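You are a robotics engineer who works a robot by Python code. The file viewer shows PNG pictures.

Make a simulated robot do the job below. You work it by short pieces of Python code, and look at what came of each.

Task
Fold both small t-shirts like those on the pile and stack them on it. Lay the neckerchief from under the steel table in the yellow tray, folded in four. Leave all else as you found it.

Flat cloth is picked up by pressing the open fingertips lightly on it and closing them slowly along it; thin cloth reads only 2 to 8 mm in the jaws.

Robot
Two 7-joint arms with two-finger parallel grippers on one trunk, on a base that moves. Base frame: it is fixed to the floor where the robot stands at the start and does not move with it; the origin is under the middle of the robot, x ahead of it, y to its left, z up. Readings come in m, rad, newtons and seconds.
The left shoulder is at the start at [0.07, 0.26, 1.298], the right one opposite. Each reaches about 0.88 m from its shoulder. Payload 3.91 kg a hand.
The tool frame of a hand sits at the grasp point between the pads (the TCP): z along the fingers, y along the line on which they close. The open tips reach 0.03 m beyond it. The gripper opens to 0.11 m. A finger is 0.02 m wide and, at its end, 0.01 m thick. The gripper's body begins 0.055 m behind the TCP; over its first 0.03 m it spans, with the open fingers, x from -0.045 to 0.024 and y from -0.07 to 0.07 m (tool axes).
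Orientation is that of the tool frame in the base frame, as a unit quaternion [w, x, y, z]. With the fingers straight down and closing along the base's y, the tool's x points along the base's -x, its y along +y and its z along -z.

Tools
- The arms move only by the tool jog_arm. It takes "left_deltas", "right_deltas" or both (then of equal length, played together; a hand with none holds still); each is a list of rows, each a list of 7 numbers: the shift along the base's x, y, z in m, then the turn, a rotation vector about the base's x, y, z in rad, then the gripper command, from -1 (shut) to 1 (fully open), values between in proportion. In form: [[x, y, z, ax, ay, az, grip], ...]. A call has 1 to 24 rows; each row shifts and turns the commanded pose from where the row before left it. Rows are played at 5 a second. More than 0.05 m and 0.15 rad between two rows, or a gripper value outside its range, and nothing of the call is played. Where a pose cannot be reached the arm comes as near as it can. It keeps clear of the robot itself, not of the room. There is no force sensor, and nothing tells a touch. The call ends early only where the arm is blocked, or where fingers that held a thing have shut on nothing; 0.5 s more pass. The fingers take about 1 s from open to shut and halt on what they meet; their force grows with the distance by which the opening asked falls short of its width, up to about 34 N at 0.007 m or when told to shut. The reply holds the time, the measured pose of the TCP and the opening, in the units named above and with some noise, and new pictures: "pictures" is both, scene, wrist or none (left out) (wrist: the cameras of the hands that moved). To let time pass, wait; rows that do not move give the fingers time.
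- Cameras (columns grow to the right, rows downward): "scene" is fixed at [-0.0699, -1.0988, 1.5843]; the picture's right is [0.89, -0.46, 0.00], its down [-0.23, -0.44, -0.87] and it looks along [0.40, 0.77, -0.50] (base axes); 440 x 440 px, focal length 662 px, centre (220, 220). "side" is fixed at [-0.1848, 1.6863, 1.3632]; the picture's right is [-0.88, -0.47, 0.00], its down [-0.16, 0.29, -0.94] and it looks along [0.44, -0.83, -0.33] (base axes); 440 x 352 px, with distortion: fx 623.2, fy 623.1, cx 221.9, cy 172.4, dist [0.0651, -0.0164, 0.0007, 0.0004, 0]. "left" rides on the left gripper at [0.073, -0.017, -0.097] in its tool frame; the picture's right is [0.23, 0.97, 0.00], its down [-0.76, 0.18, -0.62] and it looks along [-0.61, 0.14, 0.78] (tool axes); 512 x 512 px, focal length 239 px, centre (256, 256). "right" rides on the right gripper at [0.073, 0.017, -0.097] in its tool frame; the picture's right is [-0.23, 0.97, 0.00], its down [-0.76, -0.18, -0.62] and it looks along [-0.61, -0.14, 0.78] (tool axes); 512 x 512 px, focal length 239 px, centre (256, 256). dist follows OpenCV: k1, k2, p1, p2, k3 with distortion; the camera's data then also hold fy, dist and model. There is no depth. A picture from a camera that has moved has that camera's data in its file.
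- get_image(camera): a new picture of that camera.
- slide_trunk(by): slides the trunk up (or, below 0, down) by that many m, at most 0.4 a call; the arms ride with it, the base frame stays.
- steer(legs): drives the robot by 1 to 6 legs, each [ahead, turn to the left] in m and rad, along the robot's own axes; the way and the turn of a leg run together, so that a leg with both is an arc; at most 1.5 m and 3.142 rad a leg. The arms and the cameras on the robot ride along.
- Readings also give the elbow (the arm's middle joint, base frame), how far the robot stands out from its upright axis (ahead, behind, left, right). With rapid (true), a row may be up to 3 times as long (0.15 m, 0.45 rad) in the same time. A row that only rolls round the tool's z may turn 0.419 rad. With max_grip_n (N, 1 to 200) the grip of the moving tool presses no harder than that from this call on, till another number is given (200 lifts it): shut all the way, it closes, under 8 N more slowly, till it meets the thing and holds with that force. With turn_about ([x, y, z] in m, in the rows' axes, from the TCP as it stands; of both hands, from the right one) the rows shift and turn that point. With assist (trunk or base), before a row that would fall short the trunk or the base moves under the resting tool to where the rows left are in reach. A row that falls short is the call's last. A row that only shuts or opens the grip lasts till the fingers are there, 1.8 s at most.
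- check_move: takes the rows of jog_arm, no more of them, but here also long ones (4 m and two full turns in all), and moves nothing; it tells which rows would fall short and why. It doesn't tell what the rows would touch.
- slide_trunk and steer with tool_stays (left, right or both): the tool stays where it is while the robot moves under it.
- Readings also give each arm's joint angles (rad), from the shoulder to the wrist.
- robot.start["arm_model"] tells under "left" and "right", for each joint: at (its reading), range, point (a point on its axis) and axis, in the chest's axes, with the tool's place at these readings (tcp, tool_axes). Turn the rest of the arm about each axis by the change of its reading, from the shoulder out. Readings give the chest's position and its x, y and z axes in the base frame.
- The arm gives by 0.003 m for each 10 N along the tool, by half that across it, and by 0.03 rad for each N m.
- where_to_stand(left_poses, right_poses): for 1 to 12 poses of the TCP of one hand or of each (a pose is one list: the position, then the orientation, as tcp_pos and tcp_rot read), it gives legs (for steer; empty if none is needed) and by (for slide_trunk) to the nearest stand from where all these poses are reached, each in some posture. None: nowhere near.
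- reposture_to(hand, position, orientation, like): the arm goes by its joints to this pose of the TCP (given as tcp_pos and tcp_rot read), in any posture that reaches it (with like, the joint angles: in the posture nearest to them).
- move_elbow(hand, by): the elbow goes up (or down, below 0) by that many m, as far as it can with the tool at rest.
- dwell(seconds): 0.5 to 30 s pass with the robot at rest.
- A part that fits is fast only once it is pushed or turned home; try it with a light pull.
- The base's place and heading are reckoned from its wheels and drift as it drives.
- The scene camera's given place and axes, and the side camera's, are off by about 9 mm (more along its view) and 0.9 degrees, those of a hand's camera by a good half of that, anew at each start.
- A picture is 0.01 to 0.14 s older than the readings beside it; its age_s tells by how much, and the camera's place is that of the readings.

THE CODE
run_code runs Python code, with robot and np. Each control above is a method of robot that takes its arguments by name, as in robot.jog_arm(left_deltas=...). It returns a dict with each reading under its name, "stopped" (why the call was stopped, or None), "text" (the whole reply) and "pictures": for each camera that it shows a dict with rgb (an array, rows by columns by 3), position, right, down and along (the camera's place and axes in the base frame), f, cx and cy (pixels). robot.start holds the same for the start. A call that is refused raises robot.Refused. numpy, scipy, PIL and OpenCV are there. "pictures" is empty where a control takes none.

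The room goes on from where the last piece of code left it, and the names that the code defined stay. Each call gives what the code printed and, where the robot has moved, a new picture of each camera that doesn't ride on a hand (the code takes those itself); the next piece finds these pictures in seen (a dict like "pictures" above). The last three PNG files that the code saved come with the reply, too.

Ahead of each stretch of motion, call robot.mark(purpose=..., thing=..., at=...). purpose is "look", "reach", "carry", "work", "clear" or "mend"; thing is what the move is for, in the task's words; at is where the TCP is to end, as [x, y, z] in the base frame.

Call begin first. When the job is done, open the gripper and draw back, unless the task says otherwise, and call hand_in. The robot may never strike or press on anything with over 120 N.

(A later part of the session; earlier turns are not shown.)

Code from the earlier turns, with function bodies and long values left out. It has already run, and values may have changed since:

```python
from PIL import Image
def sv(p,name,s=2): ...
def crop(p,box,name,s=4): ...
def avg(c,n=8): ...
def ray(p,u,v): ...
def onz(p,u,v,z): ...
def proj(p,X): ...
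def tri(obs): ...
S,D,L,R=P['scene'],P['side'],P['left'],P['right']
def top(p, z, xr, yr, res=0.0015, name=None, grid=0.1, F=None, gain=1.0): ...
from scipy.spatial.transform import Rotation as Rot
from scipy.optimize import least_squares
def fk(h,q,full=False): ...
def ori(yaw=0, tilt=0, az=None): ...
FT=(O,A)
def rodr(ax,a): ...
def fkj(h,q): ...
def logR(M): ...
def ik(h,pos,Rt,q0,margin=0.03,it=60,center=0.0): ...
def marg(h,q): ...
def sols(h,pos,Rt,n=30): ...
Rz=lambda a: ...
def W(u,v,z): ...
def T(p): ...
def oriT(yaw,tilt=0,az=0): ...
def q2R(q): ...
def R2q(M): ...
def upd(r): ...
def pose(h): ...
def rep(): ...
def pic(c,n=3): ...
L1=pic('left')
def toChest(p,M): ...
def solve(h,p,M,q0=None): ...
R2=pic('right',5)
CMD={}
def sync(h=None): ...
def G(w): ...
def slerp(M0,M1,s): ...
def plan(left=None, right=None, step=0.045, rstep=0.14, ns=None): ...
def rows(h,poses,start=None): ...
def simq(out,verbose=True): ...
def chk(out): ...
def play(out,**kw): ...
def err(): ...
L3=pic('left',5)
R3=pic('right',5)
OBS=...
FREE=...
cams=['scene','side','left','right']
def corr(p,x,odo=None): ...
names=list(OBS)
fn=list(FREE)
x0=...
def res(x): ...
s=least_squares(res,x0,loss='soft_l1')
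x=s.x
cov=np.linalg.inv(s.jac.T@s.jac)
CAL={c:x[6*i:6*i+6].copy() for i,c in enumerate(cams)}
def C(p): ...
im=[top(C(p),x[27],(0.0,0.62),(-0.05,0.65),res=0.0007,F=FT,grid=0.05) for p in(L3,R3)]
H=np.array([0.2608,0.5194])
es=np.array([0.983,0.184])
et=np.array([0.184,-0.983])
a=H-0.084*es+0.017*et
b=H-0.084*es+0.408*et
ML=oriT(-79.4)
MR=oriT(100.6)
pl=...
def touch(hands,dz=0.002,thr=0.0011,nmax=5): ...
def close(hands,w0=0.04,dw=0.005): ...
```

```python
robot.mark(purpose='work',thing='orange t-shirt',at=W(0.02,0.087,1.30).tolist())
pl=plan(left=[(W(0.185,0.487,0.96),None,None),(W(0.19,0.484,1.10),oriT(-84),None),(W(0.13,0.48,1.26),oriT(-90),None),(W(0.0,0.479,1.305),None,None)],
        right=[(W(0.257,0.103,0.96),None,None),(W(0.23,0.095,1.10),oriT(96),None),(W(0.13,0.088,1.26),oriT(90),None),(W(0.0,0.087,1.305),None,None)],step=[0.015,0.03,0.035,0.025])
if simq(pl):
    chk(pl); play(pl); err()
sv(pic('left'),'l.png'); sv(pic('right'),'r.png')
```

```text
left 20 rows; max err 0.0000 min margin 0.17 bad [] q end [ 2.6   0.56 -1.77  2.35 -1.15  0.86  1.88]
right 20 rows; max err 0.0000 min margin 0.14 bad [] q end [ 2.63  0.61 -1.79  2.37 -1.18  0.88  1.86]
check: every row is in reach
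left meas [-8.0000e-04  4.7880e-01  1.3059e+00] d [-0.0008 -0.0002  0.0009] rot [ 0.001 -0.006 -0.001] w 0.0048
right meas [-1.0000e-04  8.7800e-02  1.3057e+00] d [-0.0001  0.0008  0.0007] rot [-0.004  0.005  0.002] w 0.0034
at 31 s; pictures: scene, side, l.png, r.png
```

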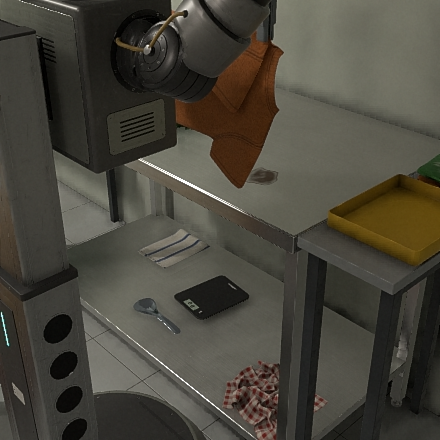

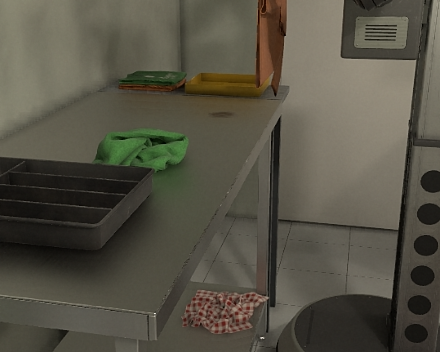

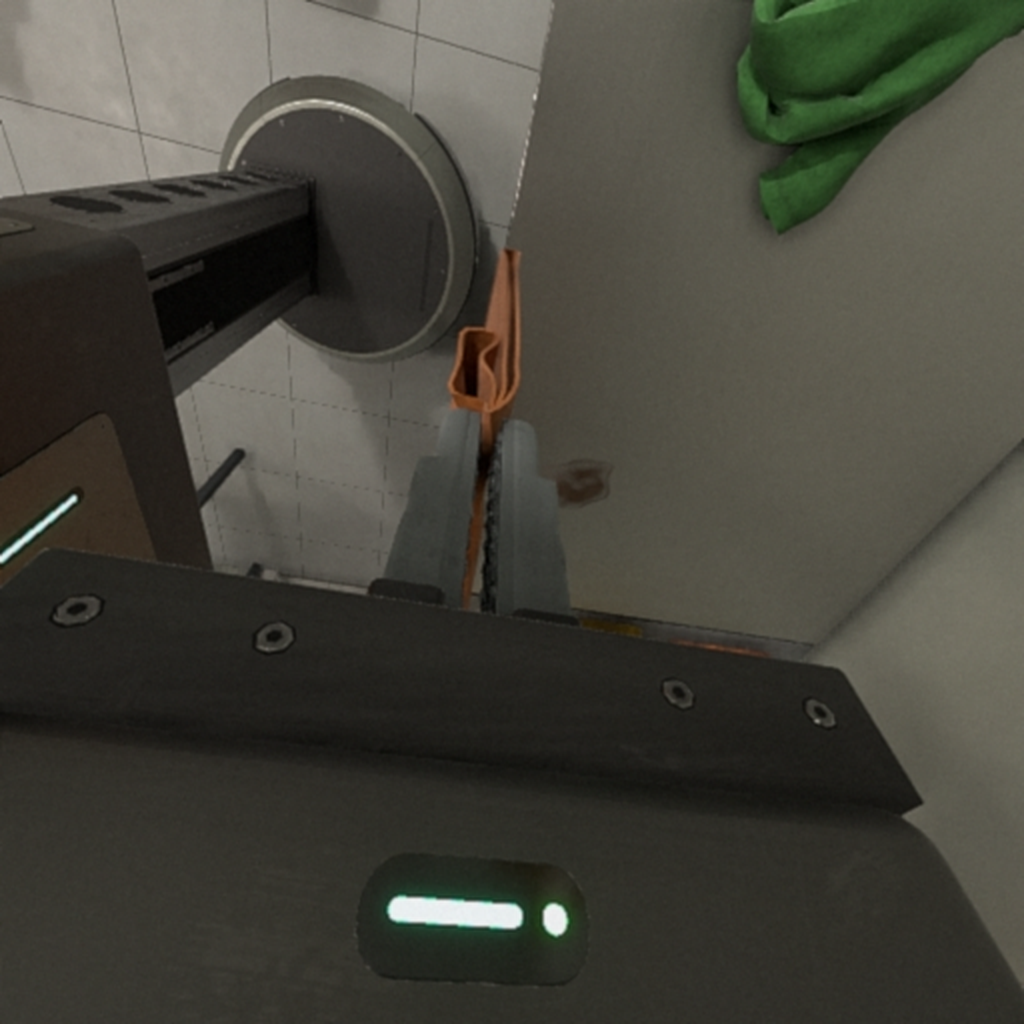

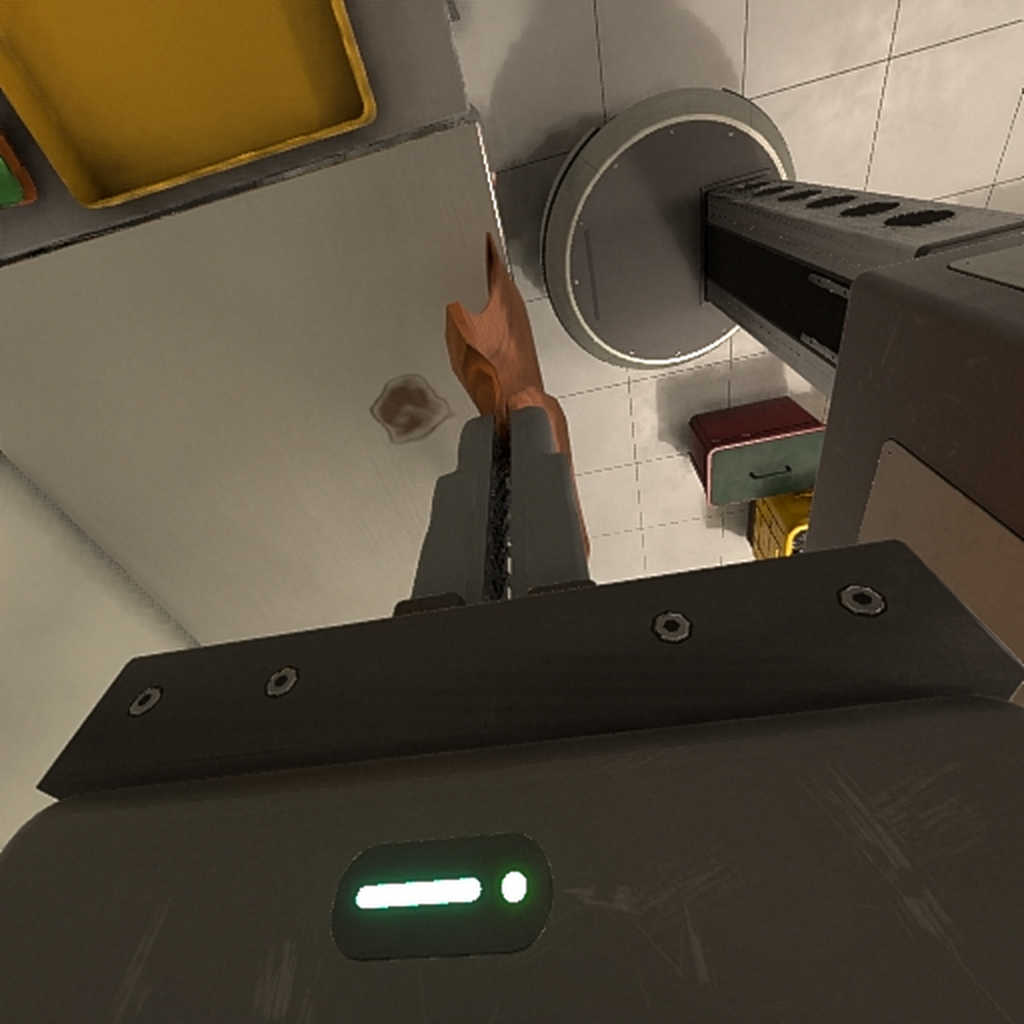

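```python
Rr=pic('right',8); Ss=pic('scene',8)
crop(Rr,(170,170,250,240),'a.png',10); crop(Ss,(170,30,310,200),'b.png',6)
top(C(Rr),0.9,(0.0,0.62),(-0.3,0.5),res=0.001,F=FT,grid=0.05,name='c.png')
```

```text
at 34 s; pictures: a.png, b.png, c.png
```

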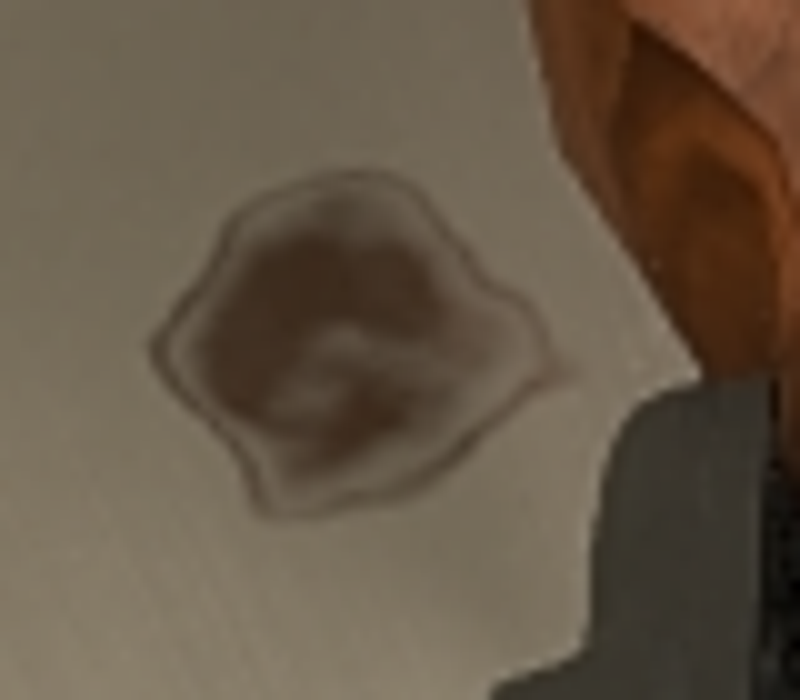

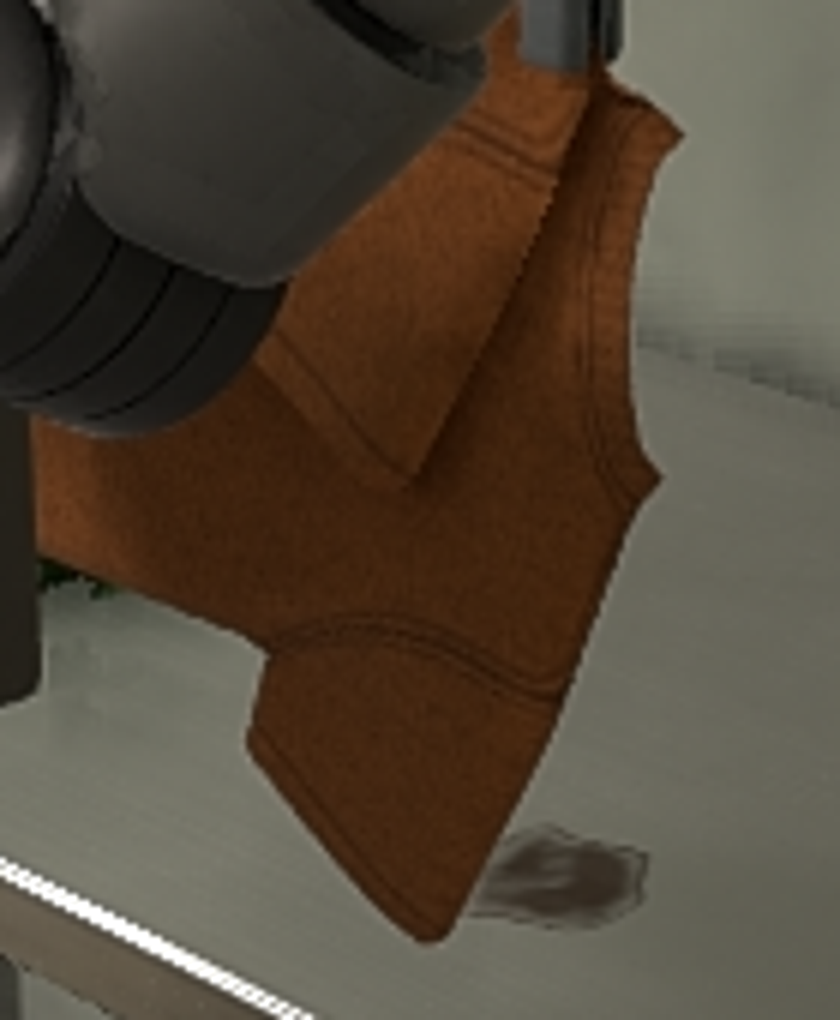

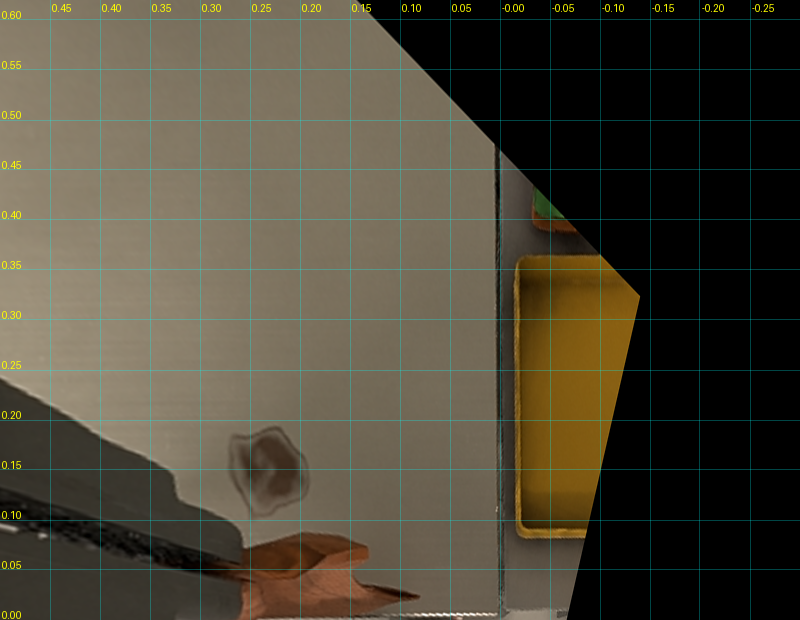

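```python
robot.mark(purpose='work',thing='orange t-shirt',at=W(0.39,0.087,0.94).tolist())
wp=[(0.015,1.275,0),(0.09,1.23,0),(0.24,1.10,0),(0.36,0.98,4),(0.39,0.94,6)]
pl=plan(left=[(W(u,0.479,z),oriT(-90,t,0),None) for u,z,t in wp],right=[(W(u,0.087,z),oriT(90,t,0),None) for u,z,t in wp],step=[0.025,0.025,0.028,0.028,0.018])
if simq(pl):
    chk(pl); play(pl); err()
sv(pic('left'),'l.png'); sv(pic('right'),'r.png'); crop(pic('scene'),(150,70,400,240),'s.png',4)
```

```text
left 24 rows; max err 0.0000 min margin 0.14 bad [] q end [ 1.53 -0.04 -2.33  0.51 -1.    0.55  0.76]
right 24 rows; max err 0.0000 min margin 0.11 bad [] q end [ 1.52  0.05 -2.2   0.55 -1.07  0.43  0.67]
check: every row is in reach
left meas [0.3903 0.4783 0.9408] d [ 0.0003 -0.0007  0.0008] rot [ 0.     0.002 -0.003] w 0.005
right meas [0.3904 0.0877 0.9406] d [0.0004 0.0007 0.0006] rot [-0.     0.005  0.002] w 0.0034
at 40 s; pictures: scene, side, l.png, r.png, s.png
```

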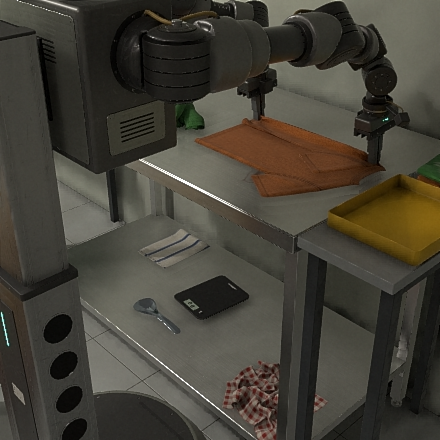

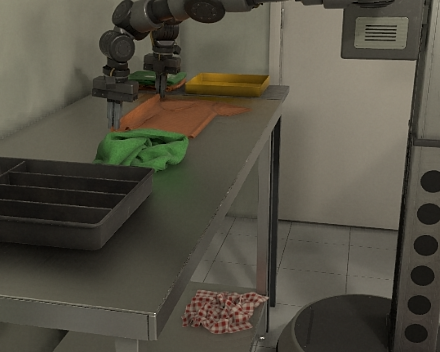

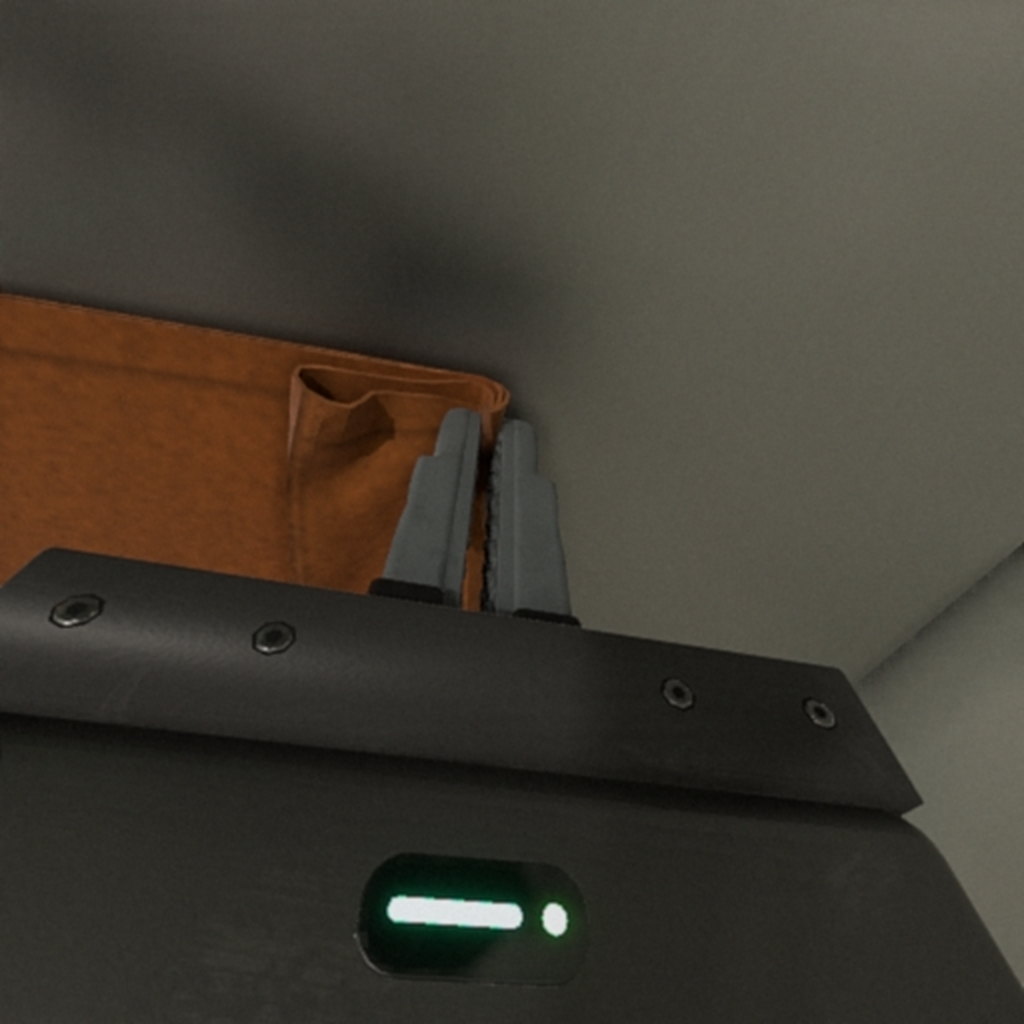

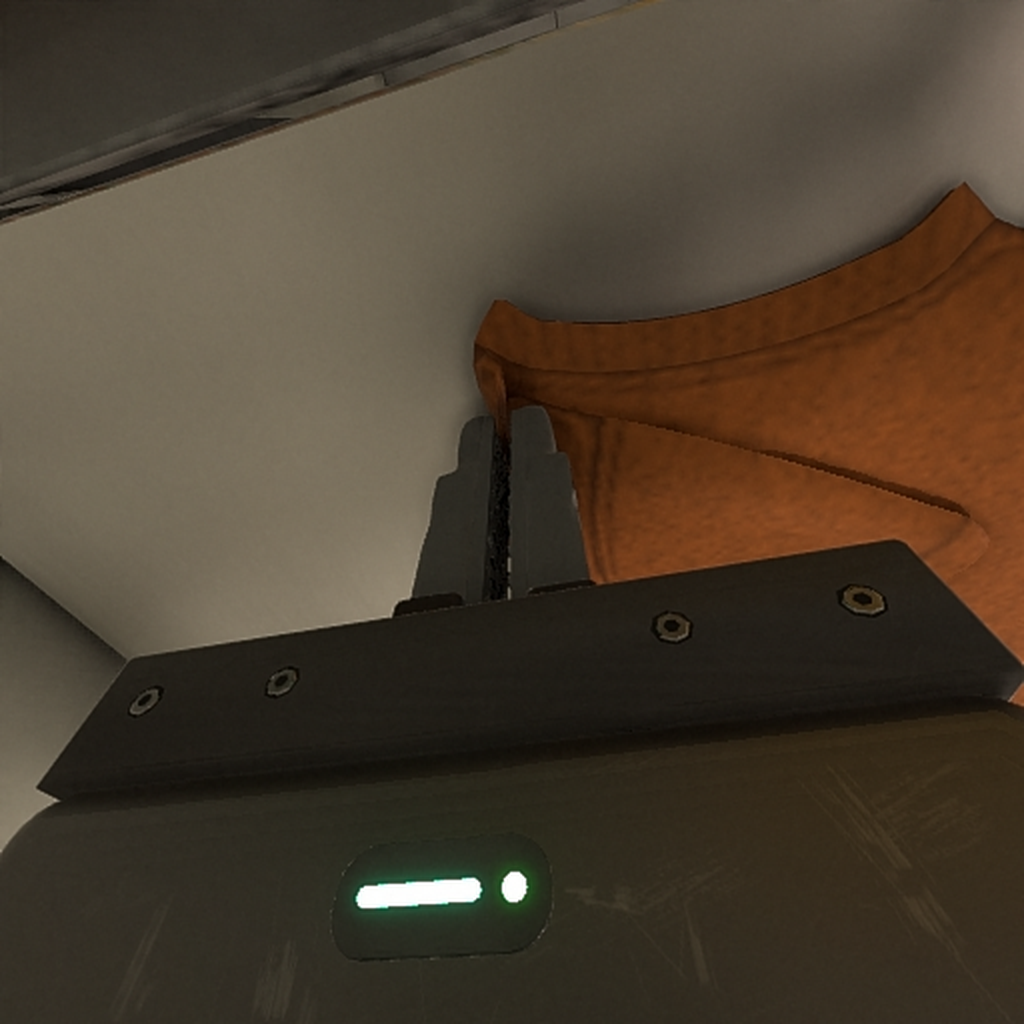

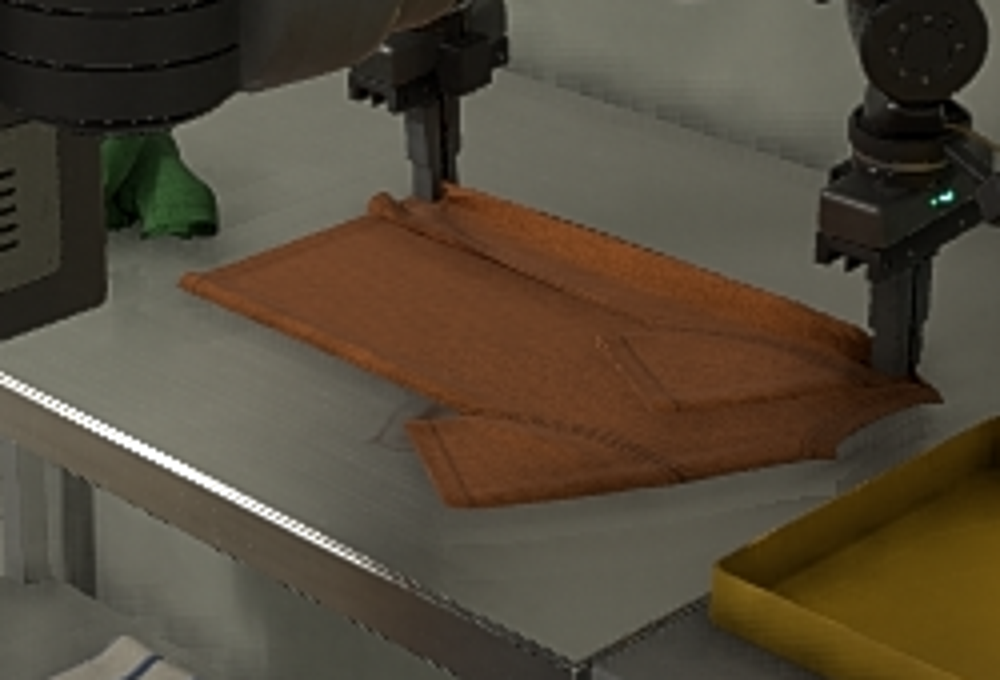

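```python
robot.mark(purpose='clear',thing='orange t-shirt',at=W(0.39,0.087,1.0).tolist())
pl=plan(left=[(W(0.402,0.479,0.942),oriT(-90,9,0),G(0.034)),(None,None,None),(W(0.40,0.479,0.99),oriT(-90,9,0),None)],
        right=[(W(0.402,0.087,0.942),oriT(90,9,0),G(0.034)),(None,None,None),(W(0.40,0.087,0.99),oriT(90,9,0),None)],ns=[3,1,3])
simq(pl); play(pl)
robot.mark(purpose='reach',thing='orange t-shirt',at=W(0.15,0.11,1.06).tolist())
pl=plan(left=[(W(0.19,0.475,1.06),oriT(-90),G(0.08))],right=[(W(0.15,0.11,1.06),oriT(90),G(0.08))]); play(pl); err()
def both(z=0.905,xr=(0.0,0.55),yr=(-0.05,0.6),res=0.0007,n=3):
    global PL,PR,PS
    PL=C(pic('left',n));PR=C(pic('right',n));PS=C(pic('scene',n))
    top(PL,z,xr,yr,res=res,F=FT,grid=0.05,name='l.png',gain=1.3);top(PR,z,xr,yr,res=res,F=FT,grid=0.05,name='r.png',gain=1.2);top(PS,z,xr,yr,res=res,F=FT,grid=0.05,name='s.png',gain=1.4)
both()
```

```text
left 7 rows; max err 0.0000 min margin 0.23 bad [] q end [ 1.61  0.01 -2.19  0.59 -1.09  0.43  0.71]
right 7 rows; max err 0.0000 min margin 0.34 bad [] q end [ 1.61  0.1  -2.1   0.66 -1.13  0.34  0.68]
left meas [0.19   0.4755 1.0609] d [0.     0.0005 0.0009] rot [ 0.    -0.003 -0.005] w 0.0798
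right meas [0.1514 0.1106 1.0615] d [0.0014 0.0006 0.0015] rot [ 0.004 -0.005  0.003] w 0.0795
at 44 s; pictures: scene, side, l.png, r.png, s.png
```

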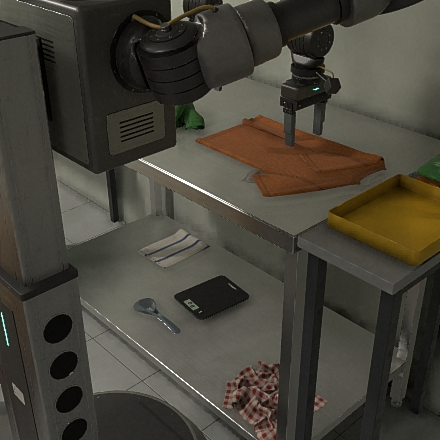

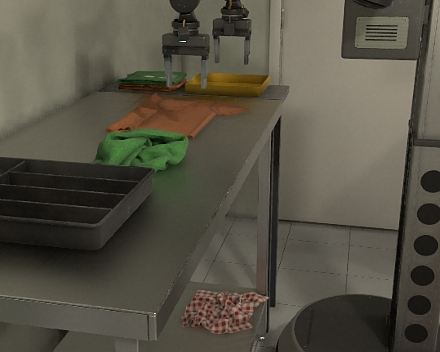

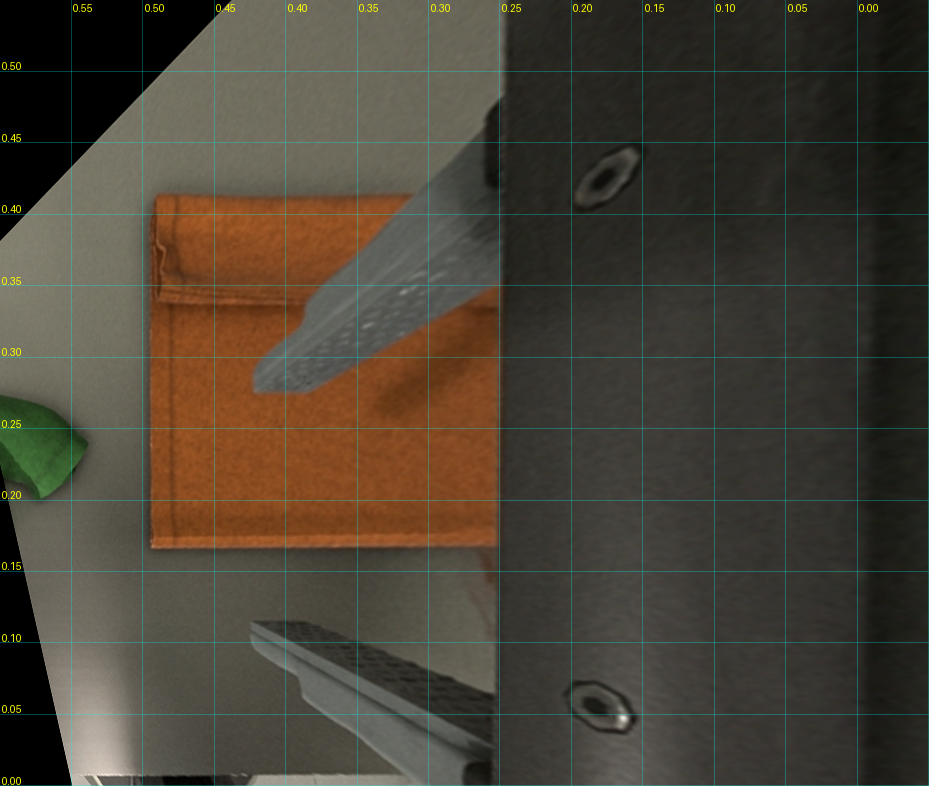

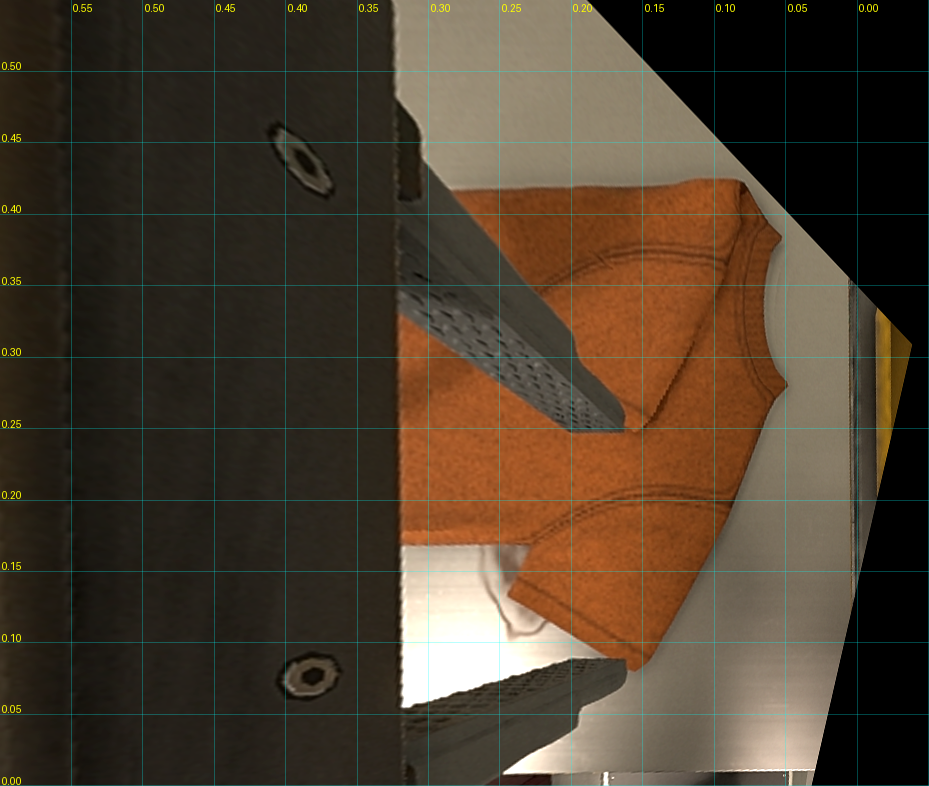

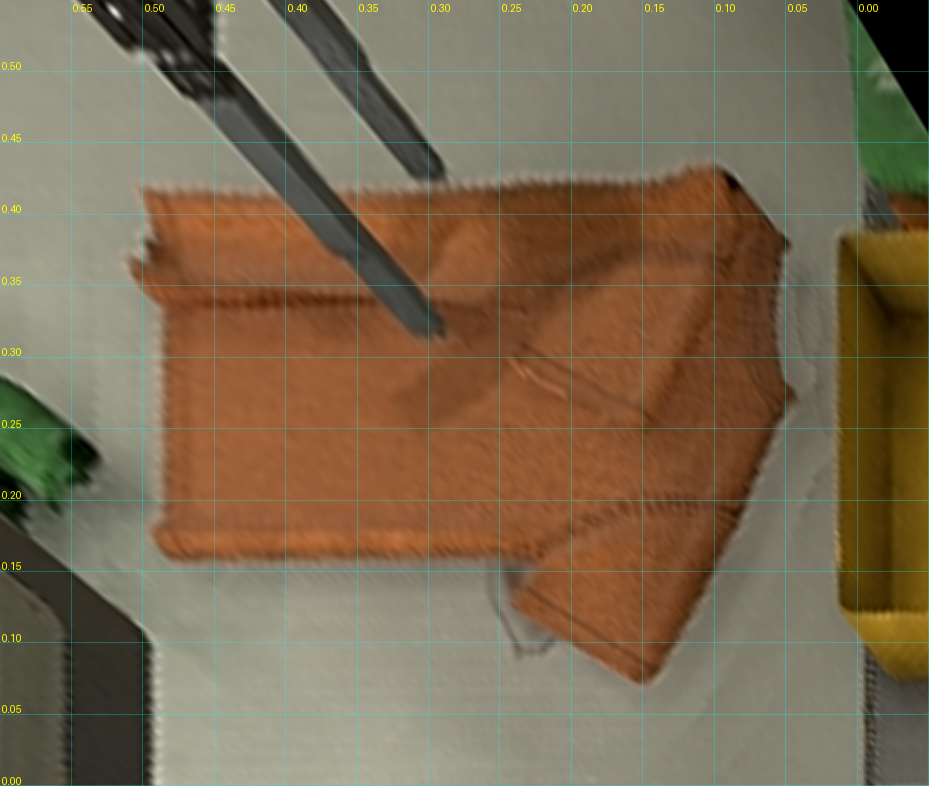

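```python
ZP=0.9302
def pinch(spec,w0,zp=None,pre=0.025,step=0.04):
    # spec: hand -> (centre at open (u,v), R, shift (du,dv) of the centre while closing)
    zp=zp or {}
    kw={h:[(W(*s[0],zp.get(h,ZP)+pre),s[1],G(w0)),(W(*s[0],zp.get(h,ZP)+0.005),None,None),(W(*s[0],zp.get(h,ZP)),None,None),(None,None,None)] for h,s in spec.items()}
    pl=plan(**kw,step=[step,0.012,0.005,1]); 
    assert simq(pl); play(pl); err()
def shut(spec,w0,dw=0.005):
    ws=list(np.arange(w0-dw,0.0115,-dw))+[0.0,0.0]; out={}
    for h,s in spec.items():
        d=W(*s[2],0)-W(0,0,0)
        out[h]=[(CMD[h][0]+d*min(1,(w0-w)/(w0-0.004)),CMD[h][1],G(w)) for w in ws]
    play(out); err()
def raw(n=2):
    global PL,PR
    PL=C(pic('left',n));PR=C(pic('right',n)); 
    im=Image.new('RGB',(1536,768)); im.paste(Image.fromarray(PL['rgb']).resize((768,768),Image.LANCZOS),(0,0)); im.paste(Image.fromarray(PR['rgb']).resize((768,768),Image.LANCZOS),(768,0)); im.save('lr.png')
spec={'left':((0.186,0.479),oriT(-90),(0.012,0)),'right':((0.102,0.156),oriT(90),(0.012,0))}
robot.mark(purpose='reach',thing='orange t-shirt',at=W(0.102,0.156,ZP).tolist())
pinch(spec,0.028); raw()
```

```text
left 8 rows; max err 0.0000 min margin 0.36 bad [] q end [ 1.63  0.38 -2.07  1.72 -1.09 -0.01  1.31]
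right 8 rows; max err 0.0000 min margin 0.36 bad [] q end [ 1.64  0.29 -2.09  2.02 -1.09 -0.15  1.68]
left meas [0.1869 0.4784 0.9323] d [ 0.0009 -0.0006  0.0021] rot [ 0.003  0.    -0.008] w 0.0277
right meas [0.1032 0.1563 0.9323] d [0.0012 0.0003 0.0021] rot [0.001 0.002 0.003] w 0.0283
at 46 s; pictures: scene, side, lr.png
```

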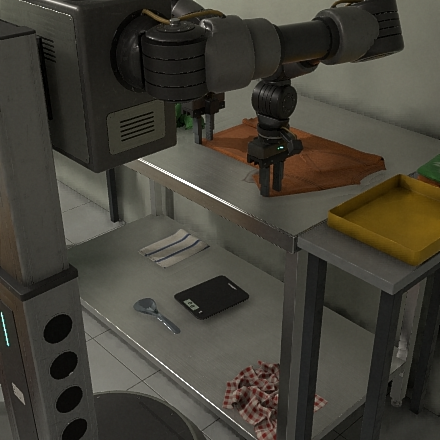

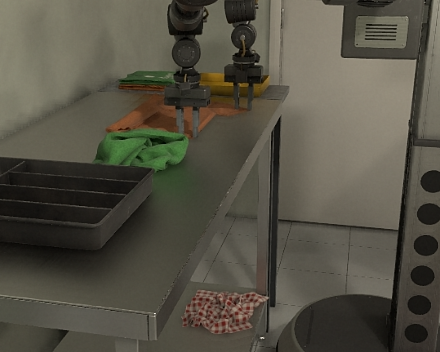

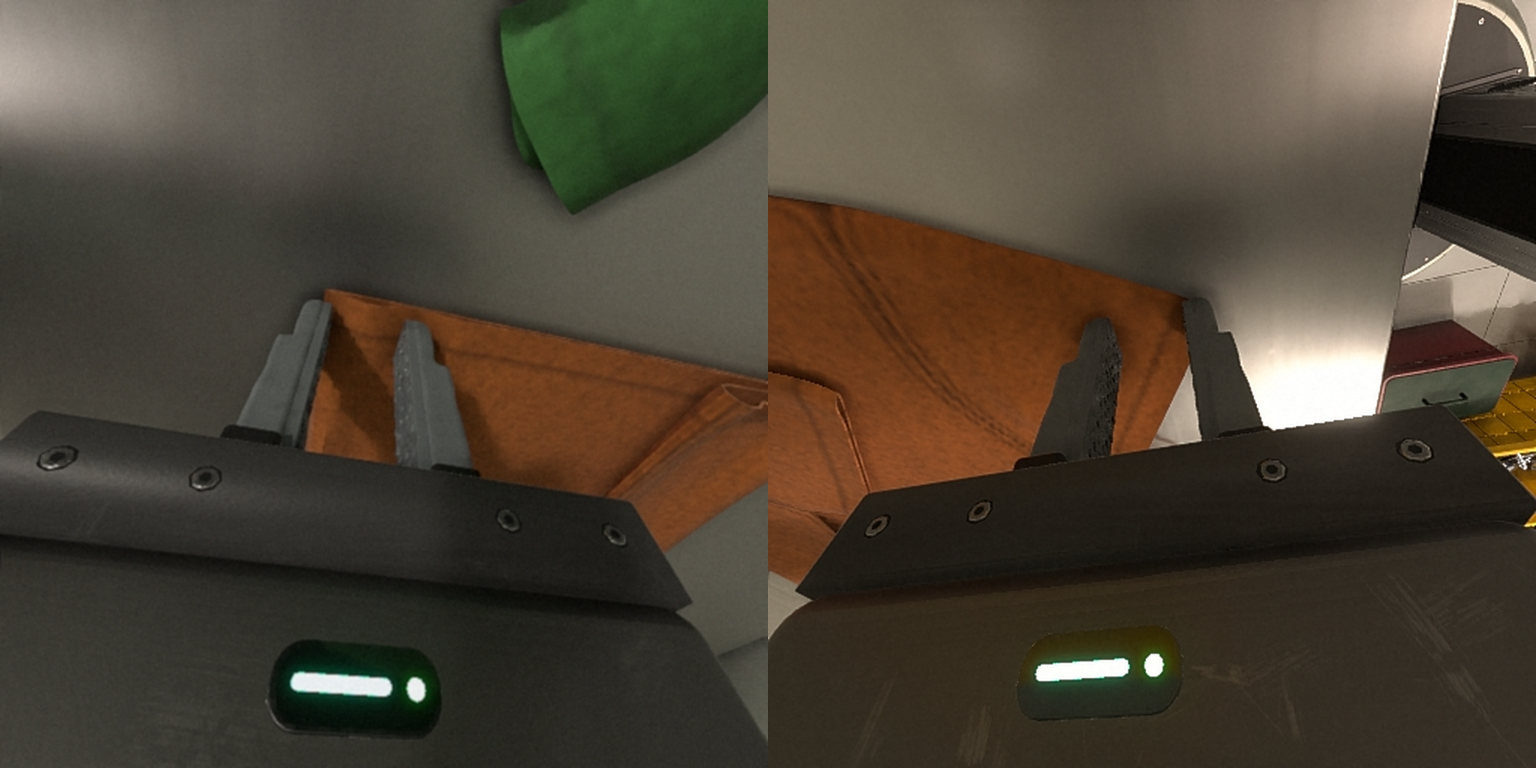

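```python
robot.mark(purpose='work',thing='orange t-shirt',at=W(0.114,0.156,ZP).tolist())
shut(spec,0.028); raw()
```

```text
left meas [0.1977 0.4781 0.9325] d [-0.0003 -0.0009  0.0023] rot [ 0.004 -0.005 -0.005] w 0.0022
right meas [0.1144 0.1563 0.9324] d [0.0004 0.0003 0.0022] rot [0.003 0.    0.002] w 0.0014
at 47 s; pictures: scene, side, lr.png
```

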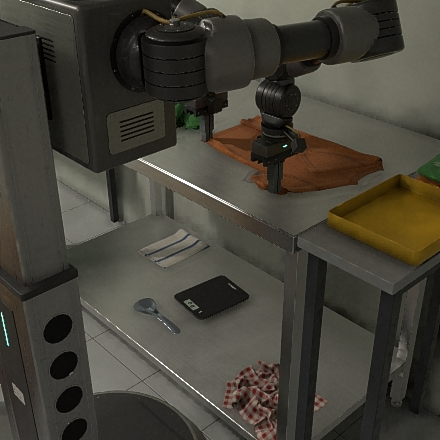

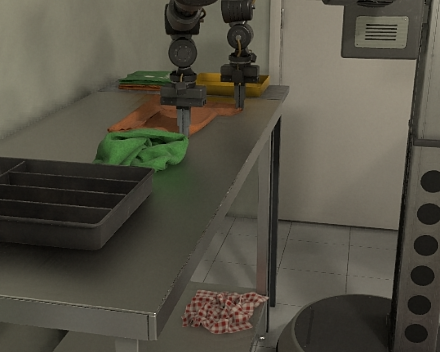

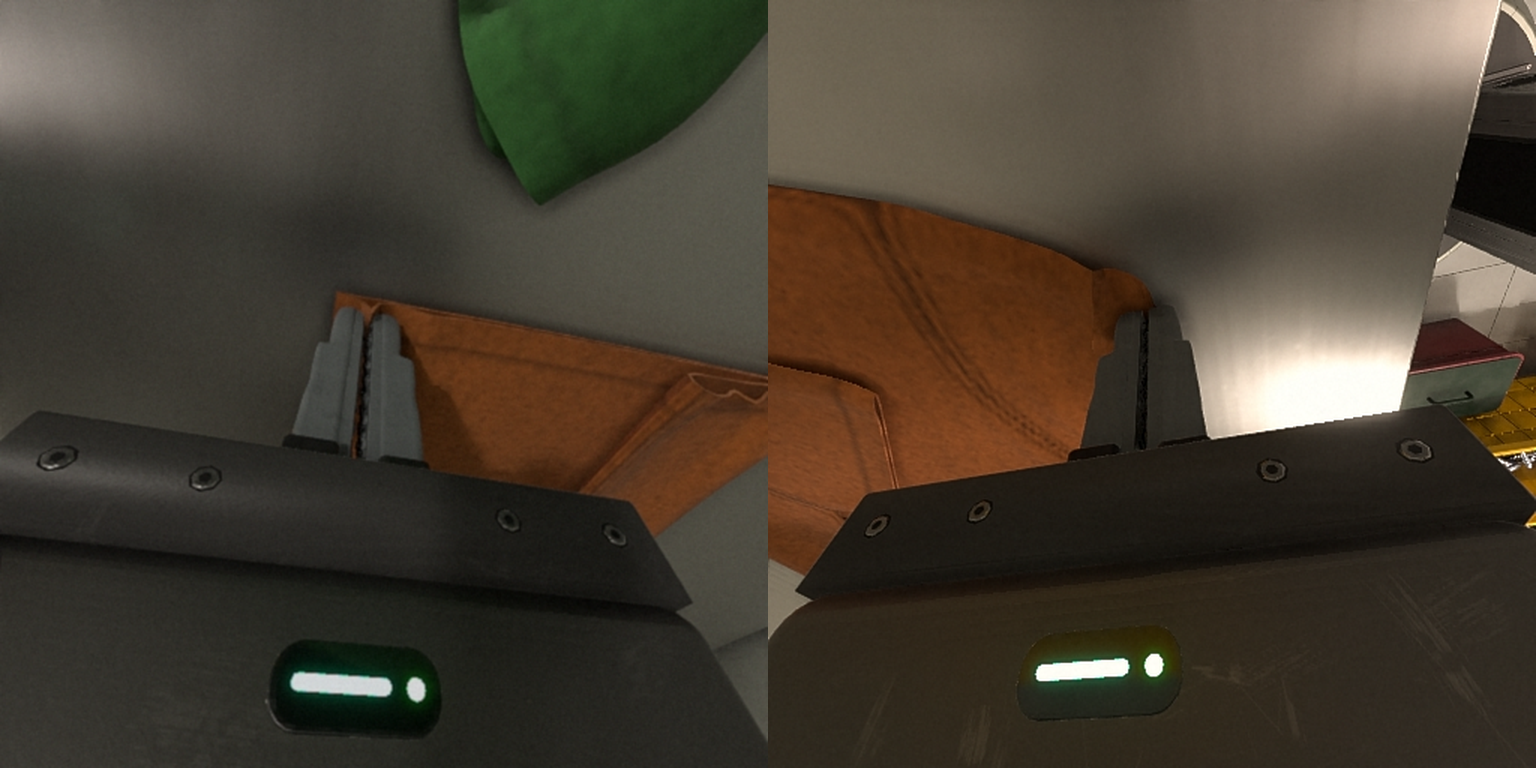

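```python
def arc(u0,u1,v,hmax,ths,z0=0.932,z1=0.941):
    return [W((u0+u1)/2-(u1-u0)/2*np.cos(t),v,z0+(z1-z0)*t/np.pi+hmax*np.sin(t)) for t in ths]
th=np.radians([12,25,40,55])
out={'left':[(p,CMD['left'][1],-1) for p in arc(0.198,0.298,0.479,0.042,th)],'right':[(p,CMD['right'][1],-1) for p in arc(0.114,0.385,0.156,0.105,th)]}
play(out); err(); raw(); crop(pic('scene'),(150,70,400,240),'s.png',4)
```

```text
left meas [0.2195 0.4786 0.9705] d [ 0.0001 -0.0004  0.0013] rot [ 0.004 -0.005 -0.005] w 0.0022
right meas [0.1733 0.1566 1.0219] d [0.0015 0.0006 0.0011] rot [ 0.003  0.    -0.001] w 0.0014
at 49 s; pictures: scene, side, lr.png, s.png
```

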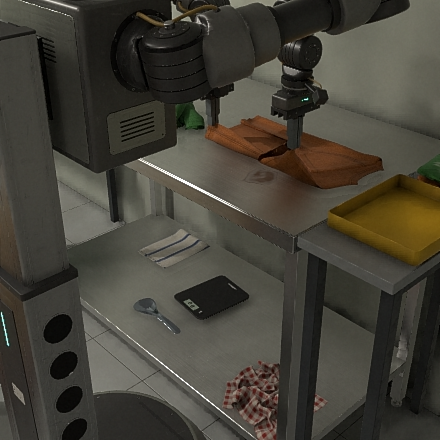

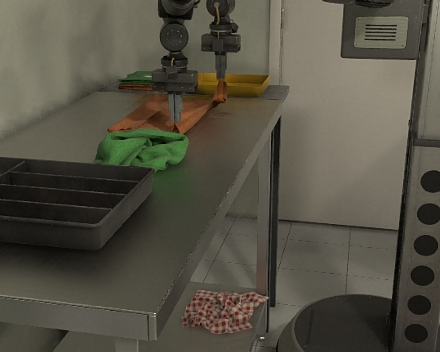

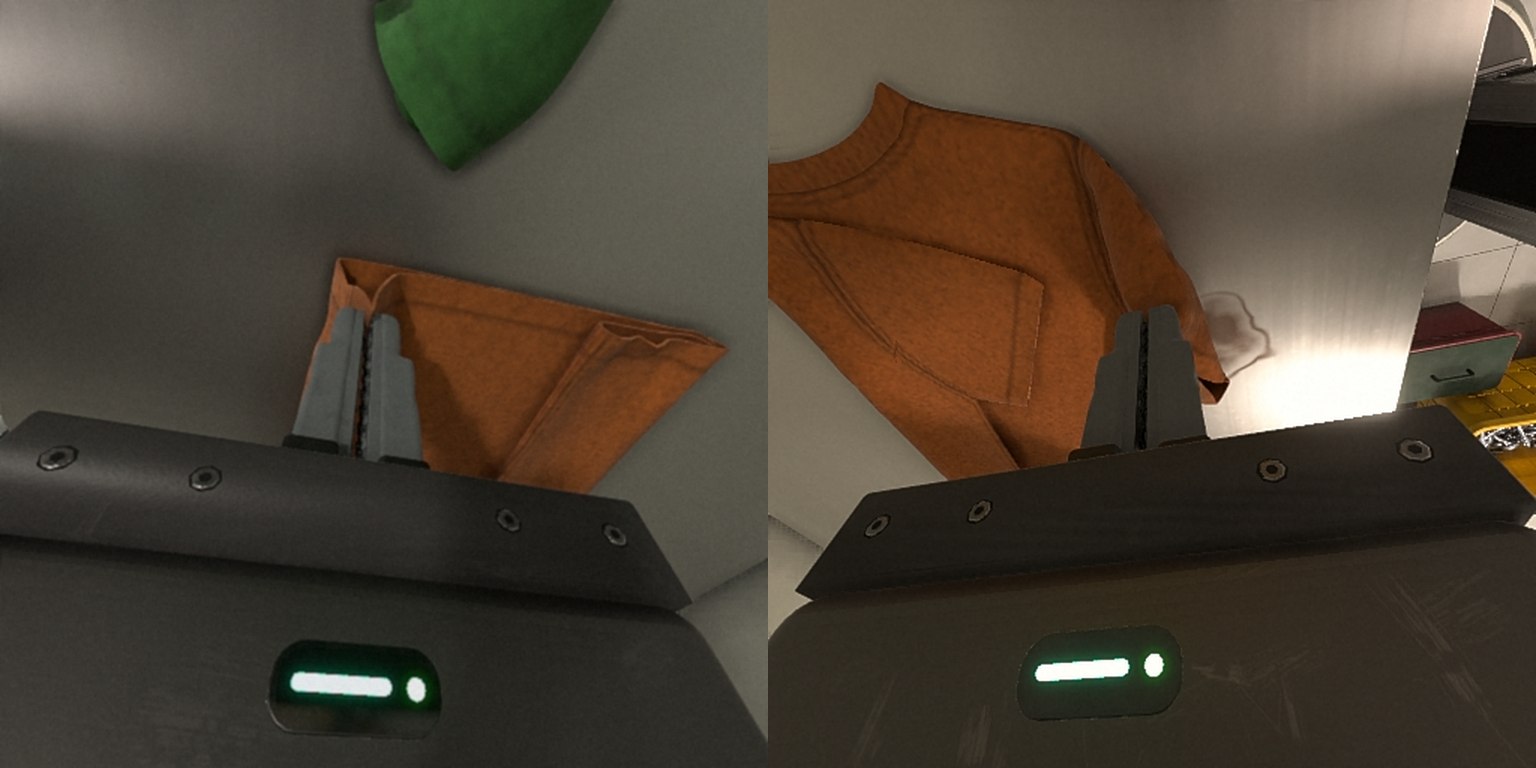

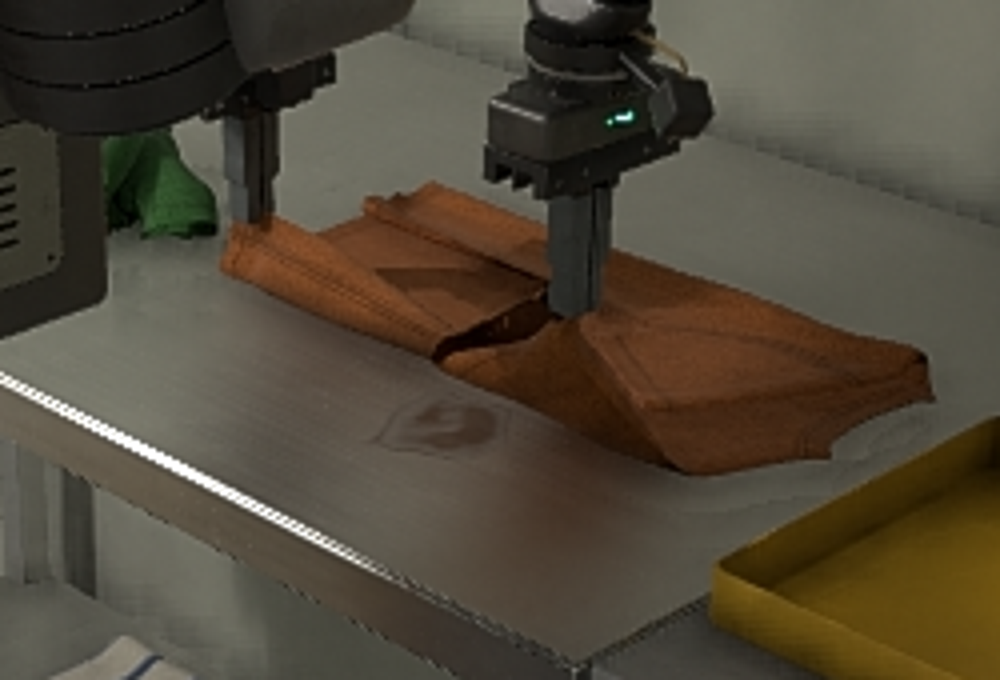

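```python
th=np.radians([68,80,92,104,116,128,140,152,163])
aL=arc(0.198,0.325,0.480,0.048,th,z1=0.942); aR=arc(0.114,0.39,0.155,0.105,th,z1=0.944)
out={'left':[(p,CMD['left'][1],-1) for p in aL],'right':[(p,oriT(90,8*i/8,0),-1) for i,p in enumerate(aR)]}
simq(out);play(out); err(); both(z=0.908)
```

```text
left 9 rows; max err 0.0000 min margin 0.34 bad [] q end [ 1.62  0.16 -2.12  1.   -1.13  0.33  0.89]
right 9 rows; max err 0.0000 min margin 0.34 bad [] q end [ 1.59 -0.01 -2.13  0.67 -1.11  0.34  0.81]
left meas [0.322  0.4801 0.9564] d [-0.0002  0.0001  0.0013] rot [ 0.003 -0.002 -0.005] w 0.0022
right meas [0.3854 0.1551 0.9749] d [0.0014 0.0001 0.0013] rot [0.001 0.01  0.004] w 0.0014
at 51 s; pictures: scene, side, l.png, r.png, s.png
```

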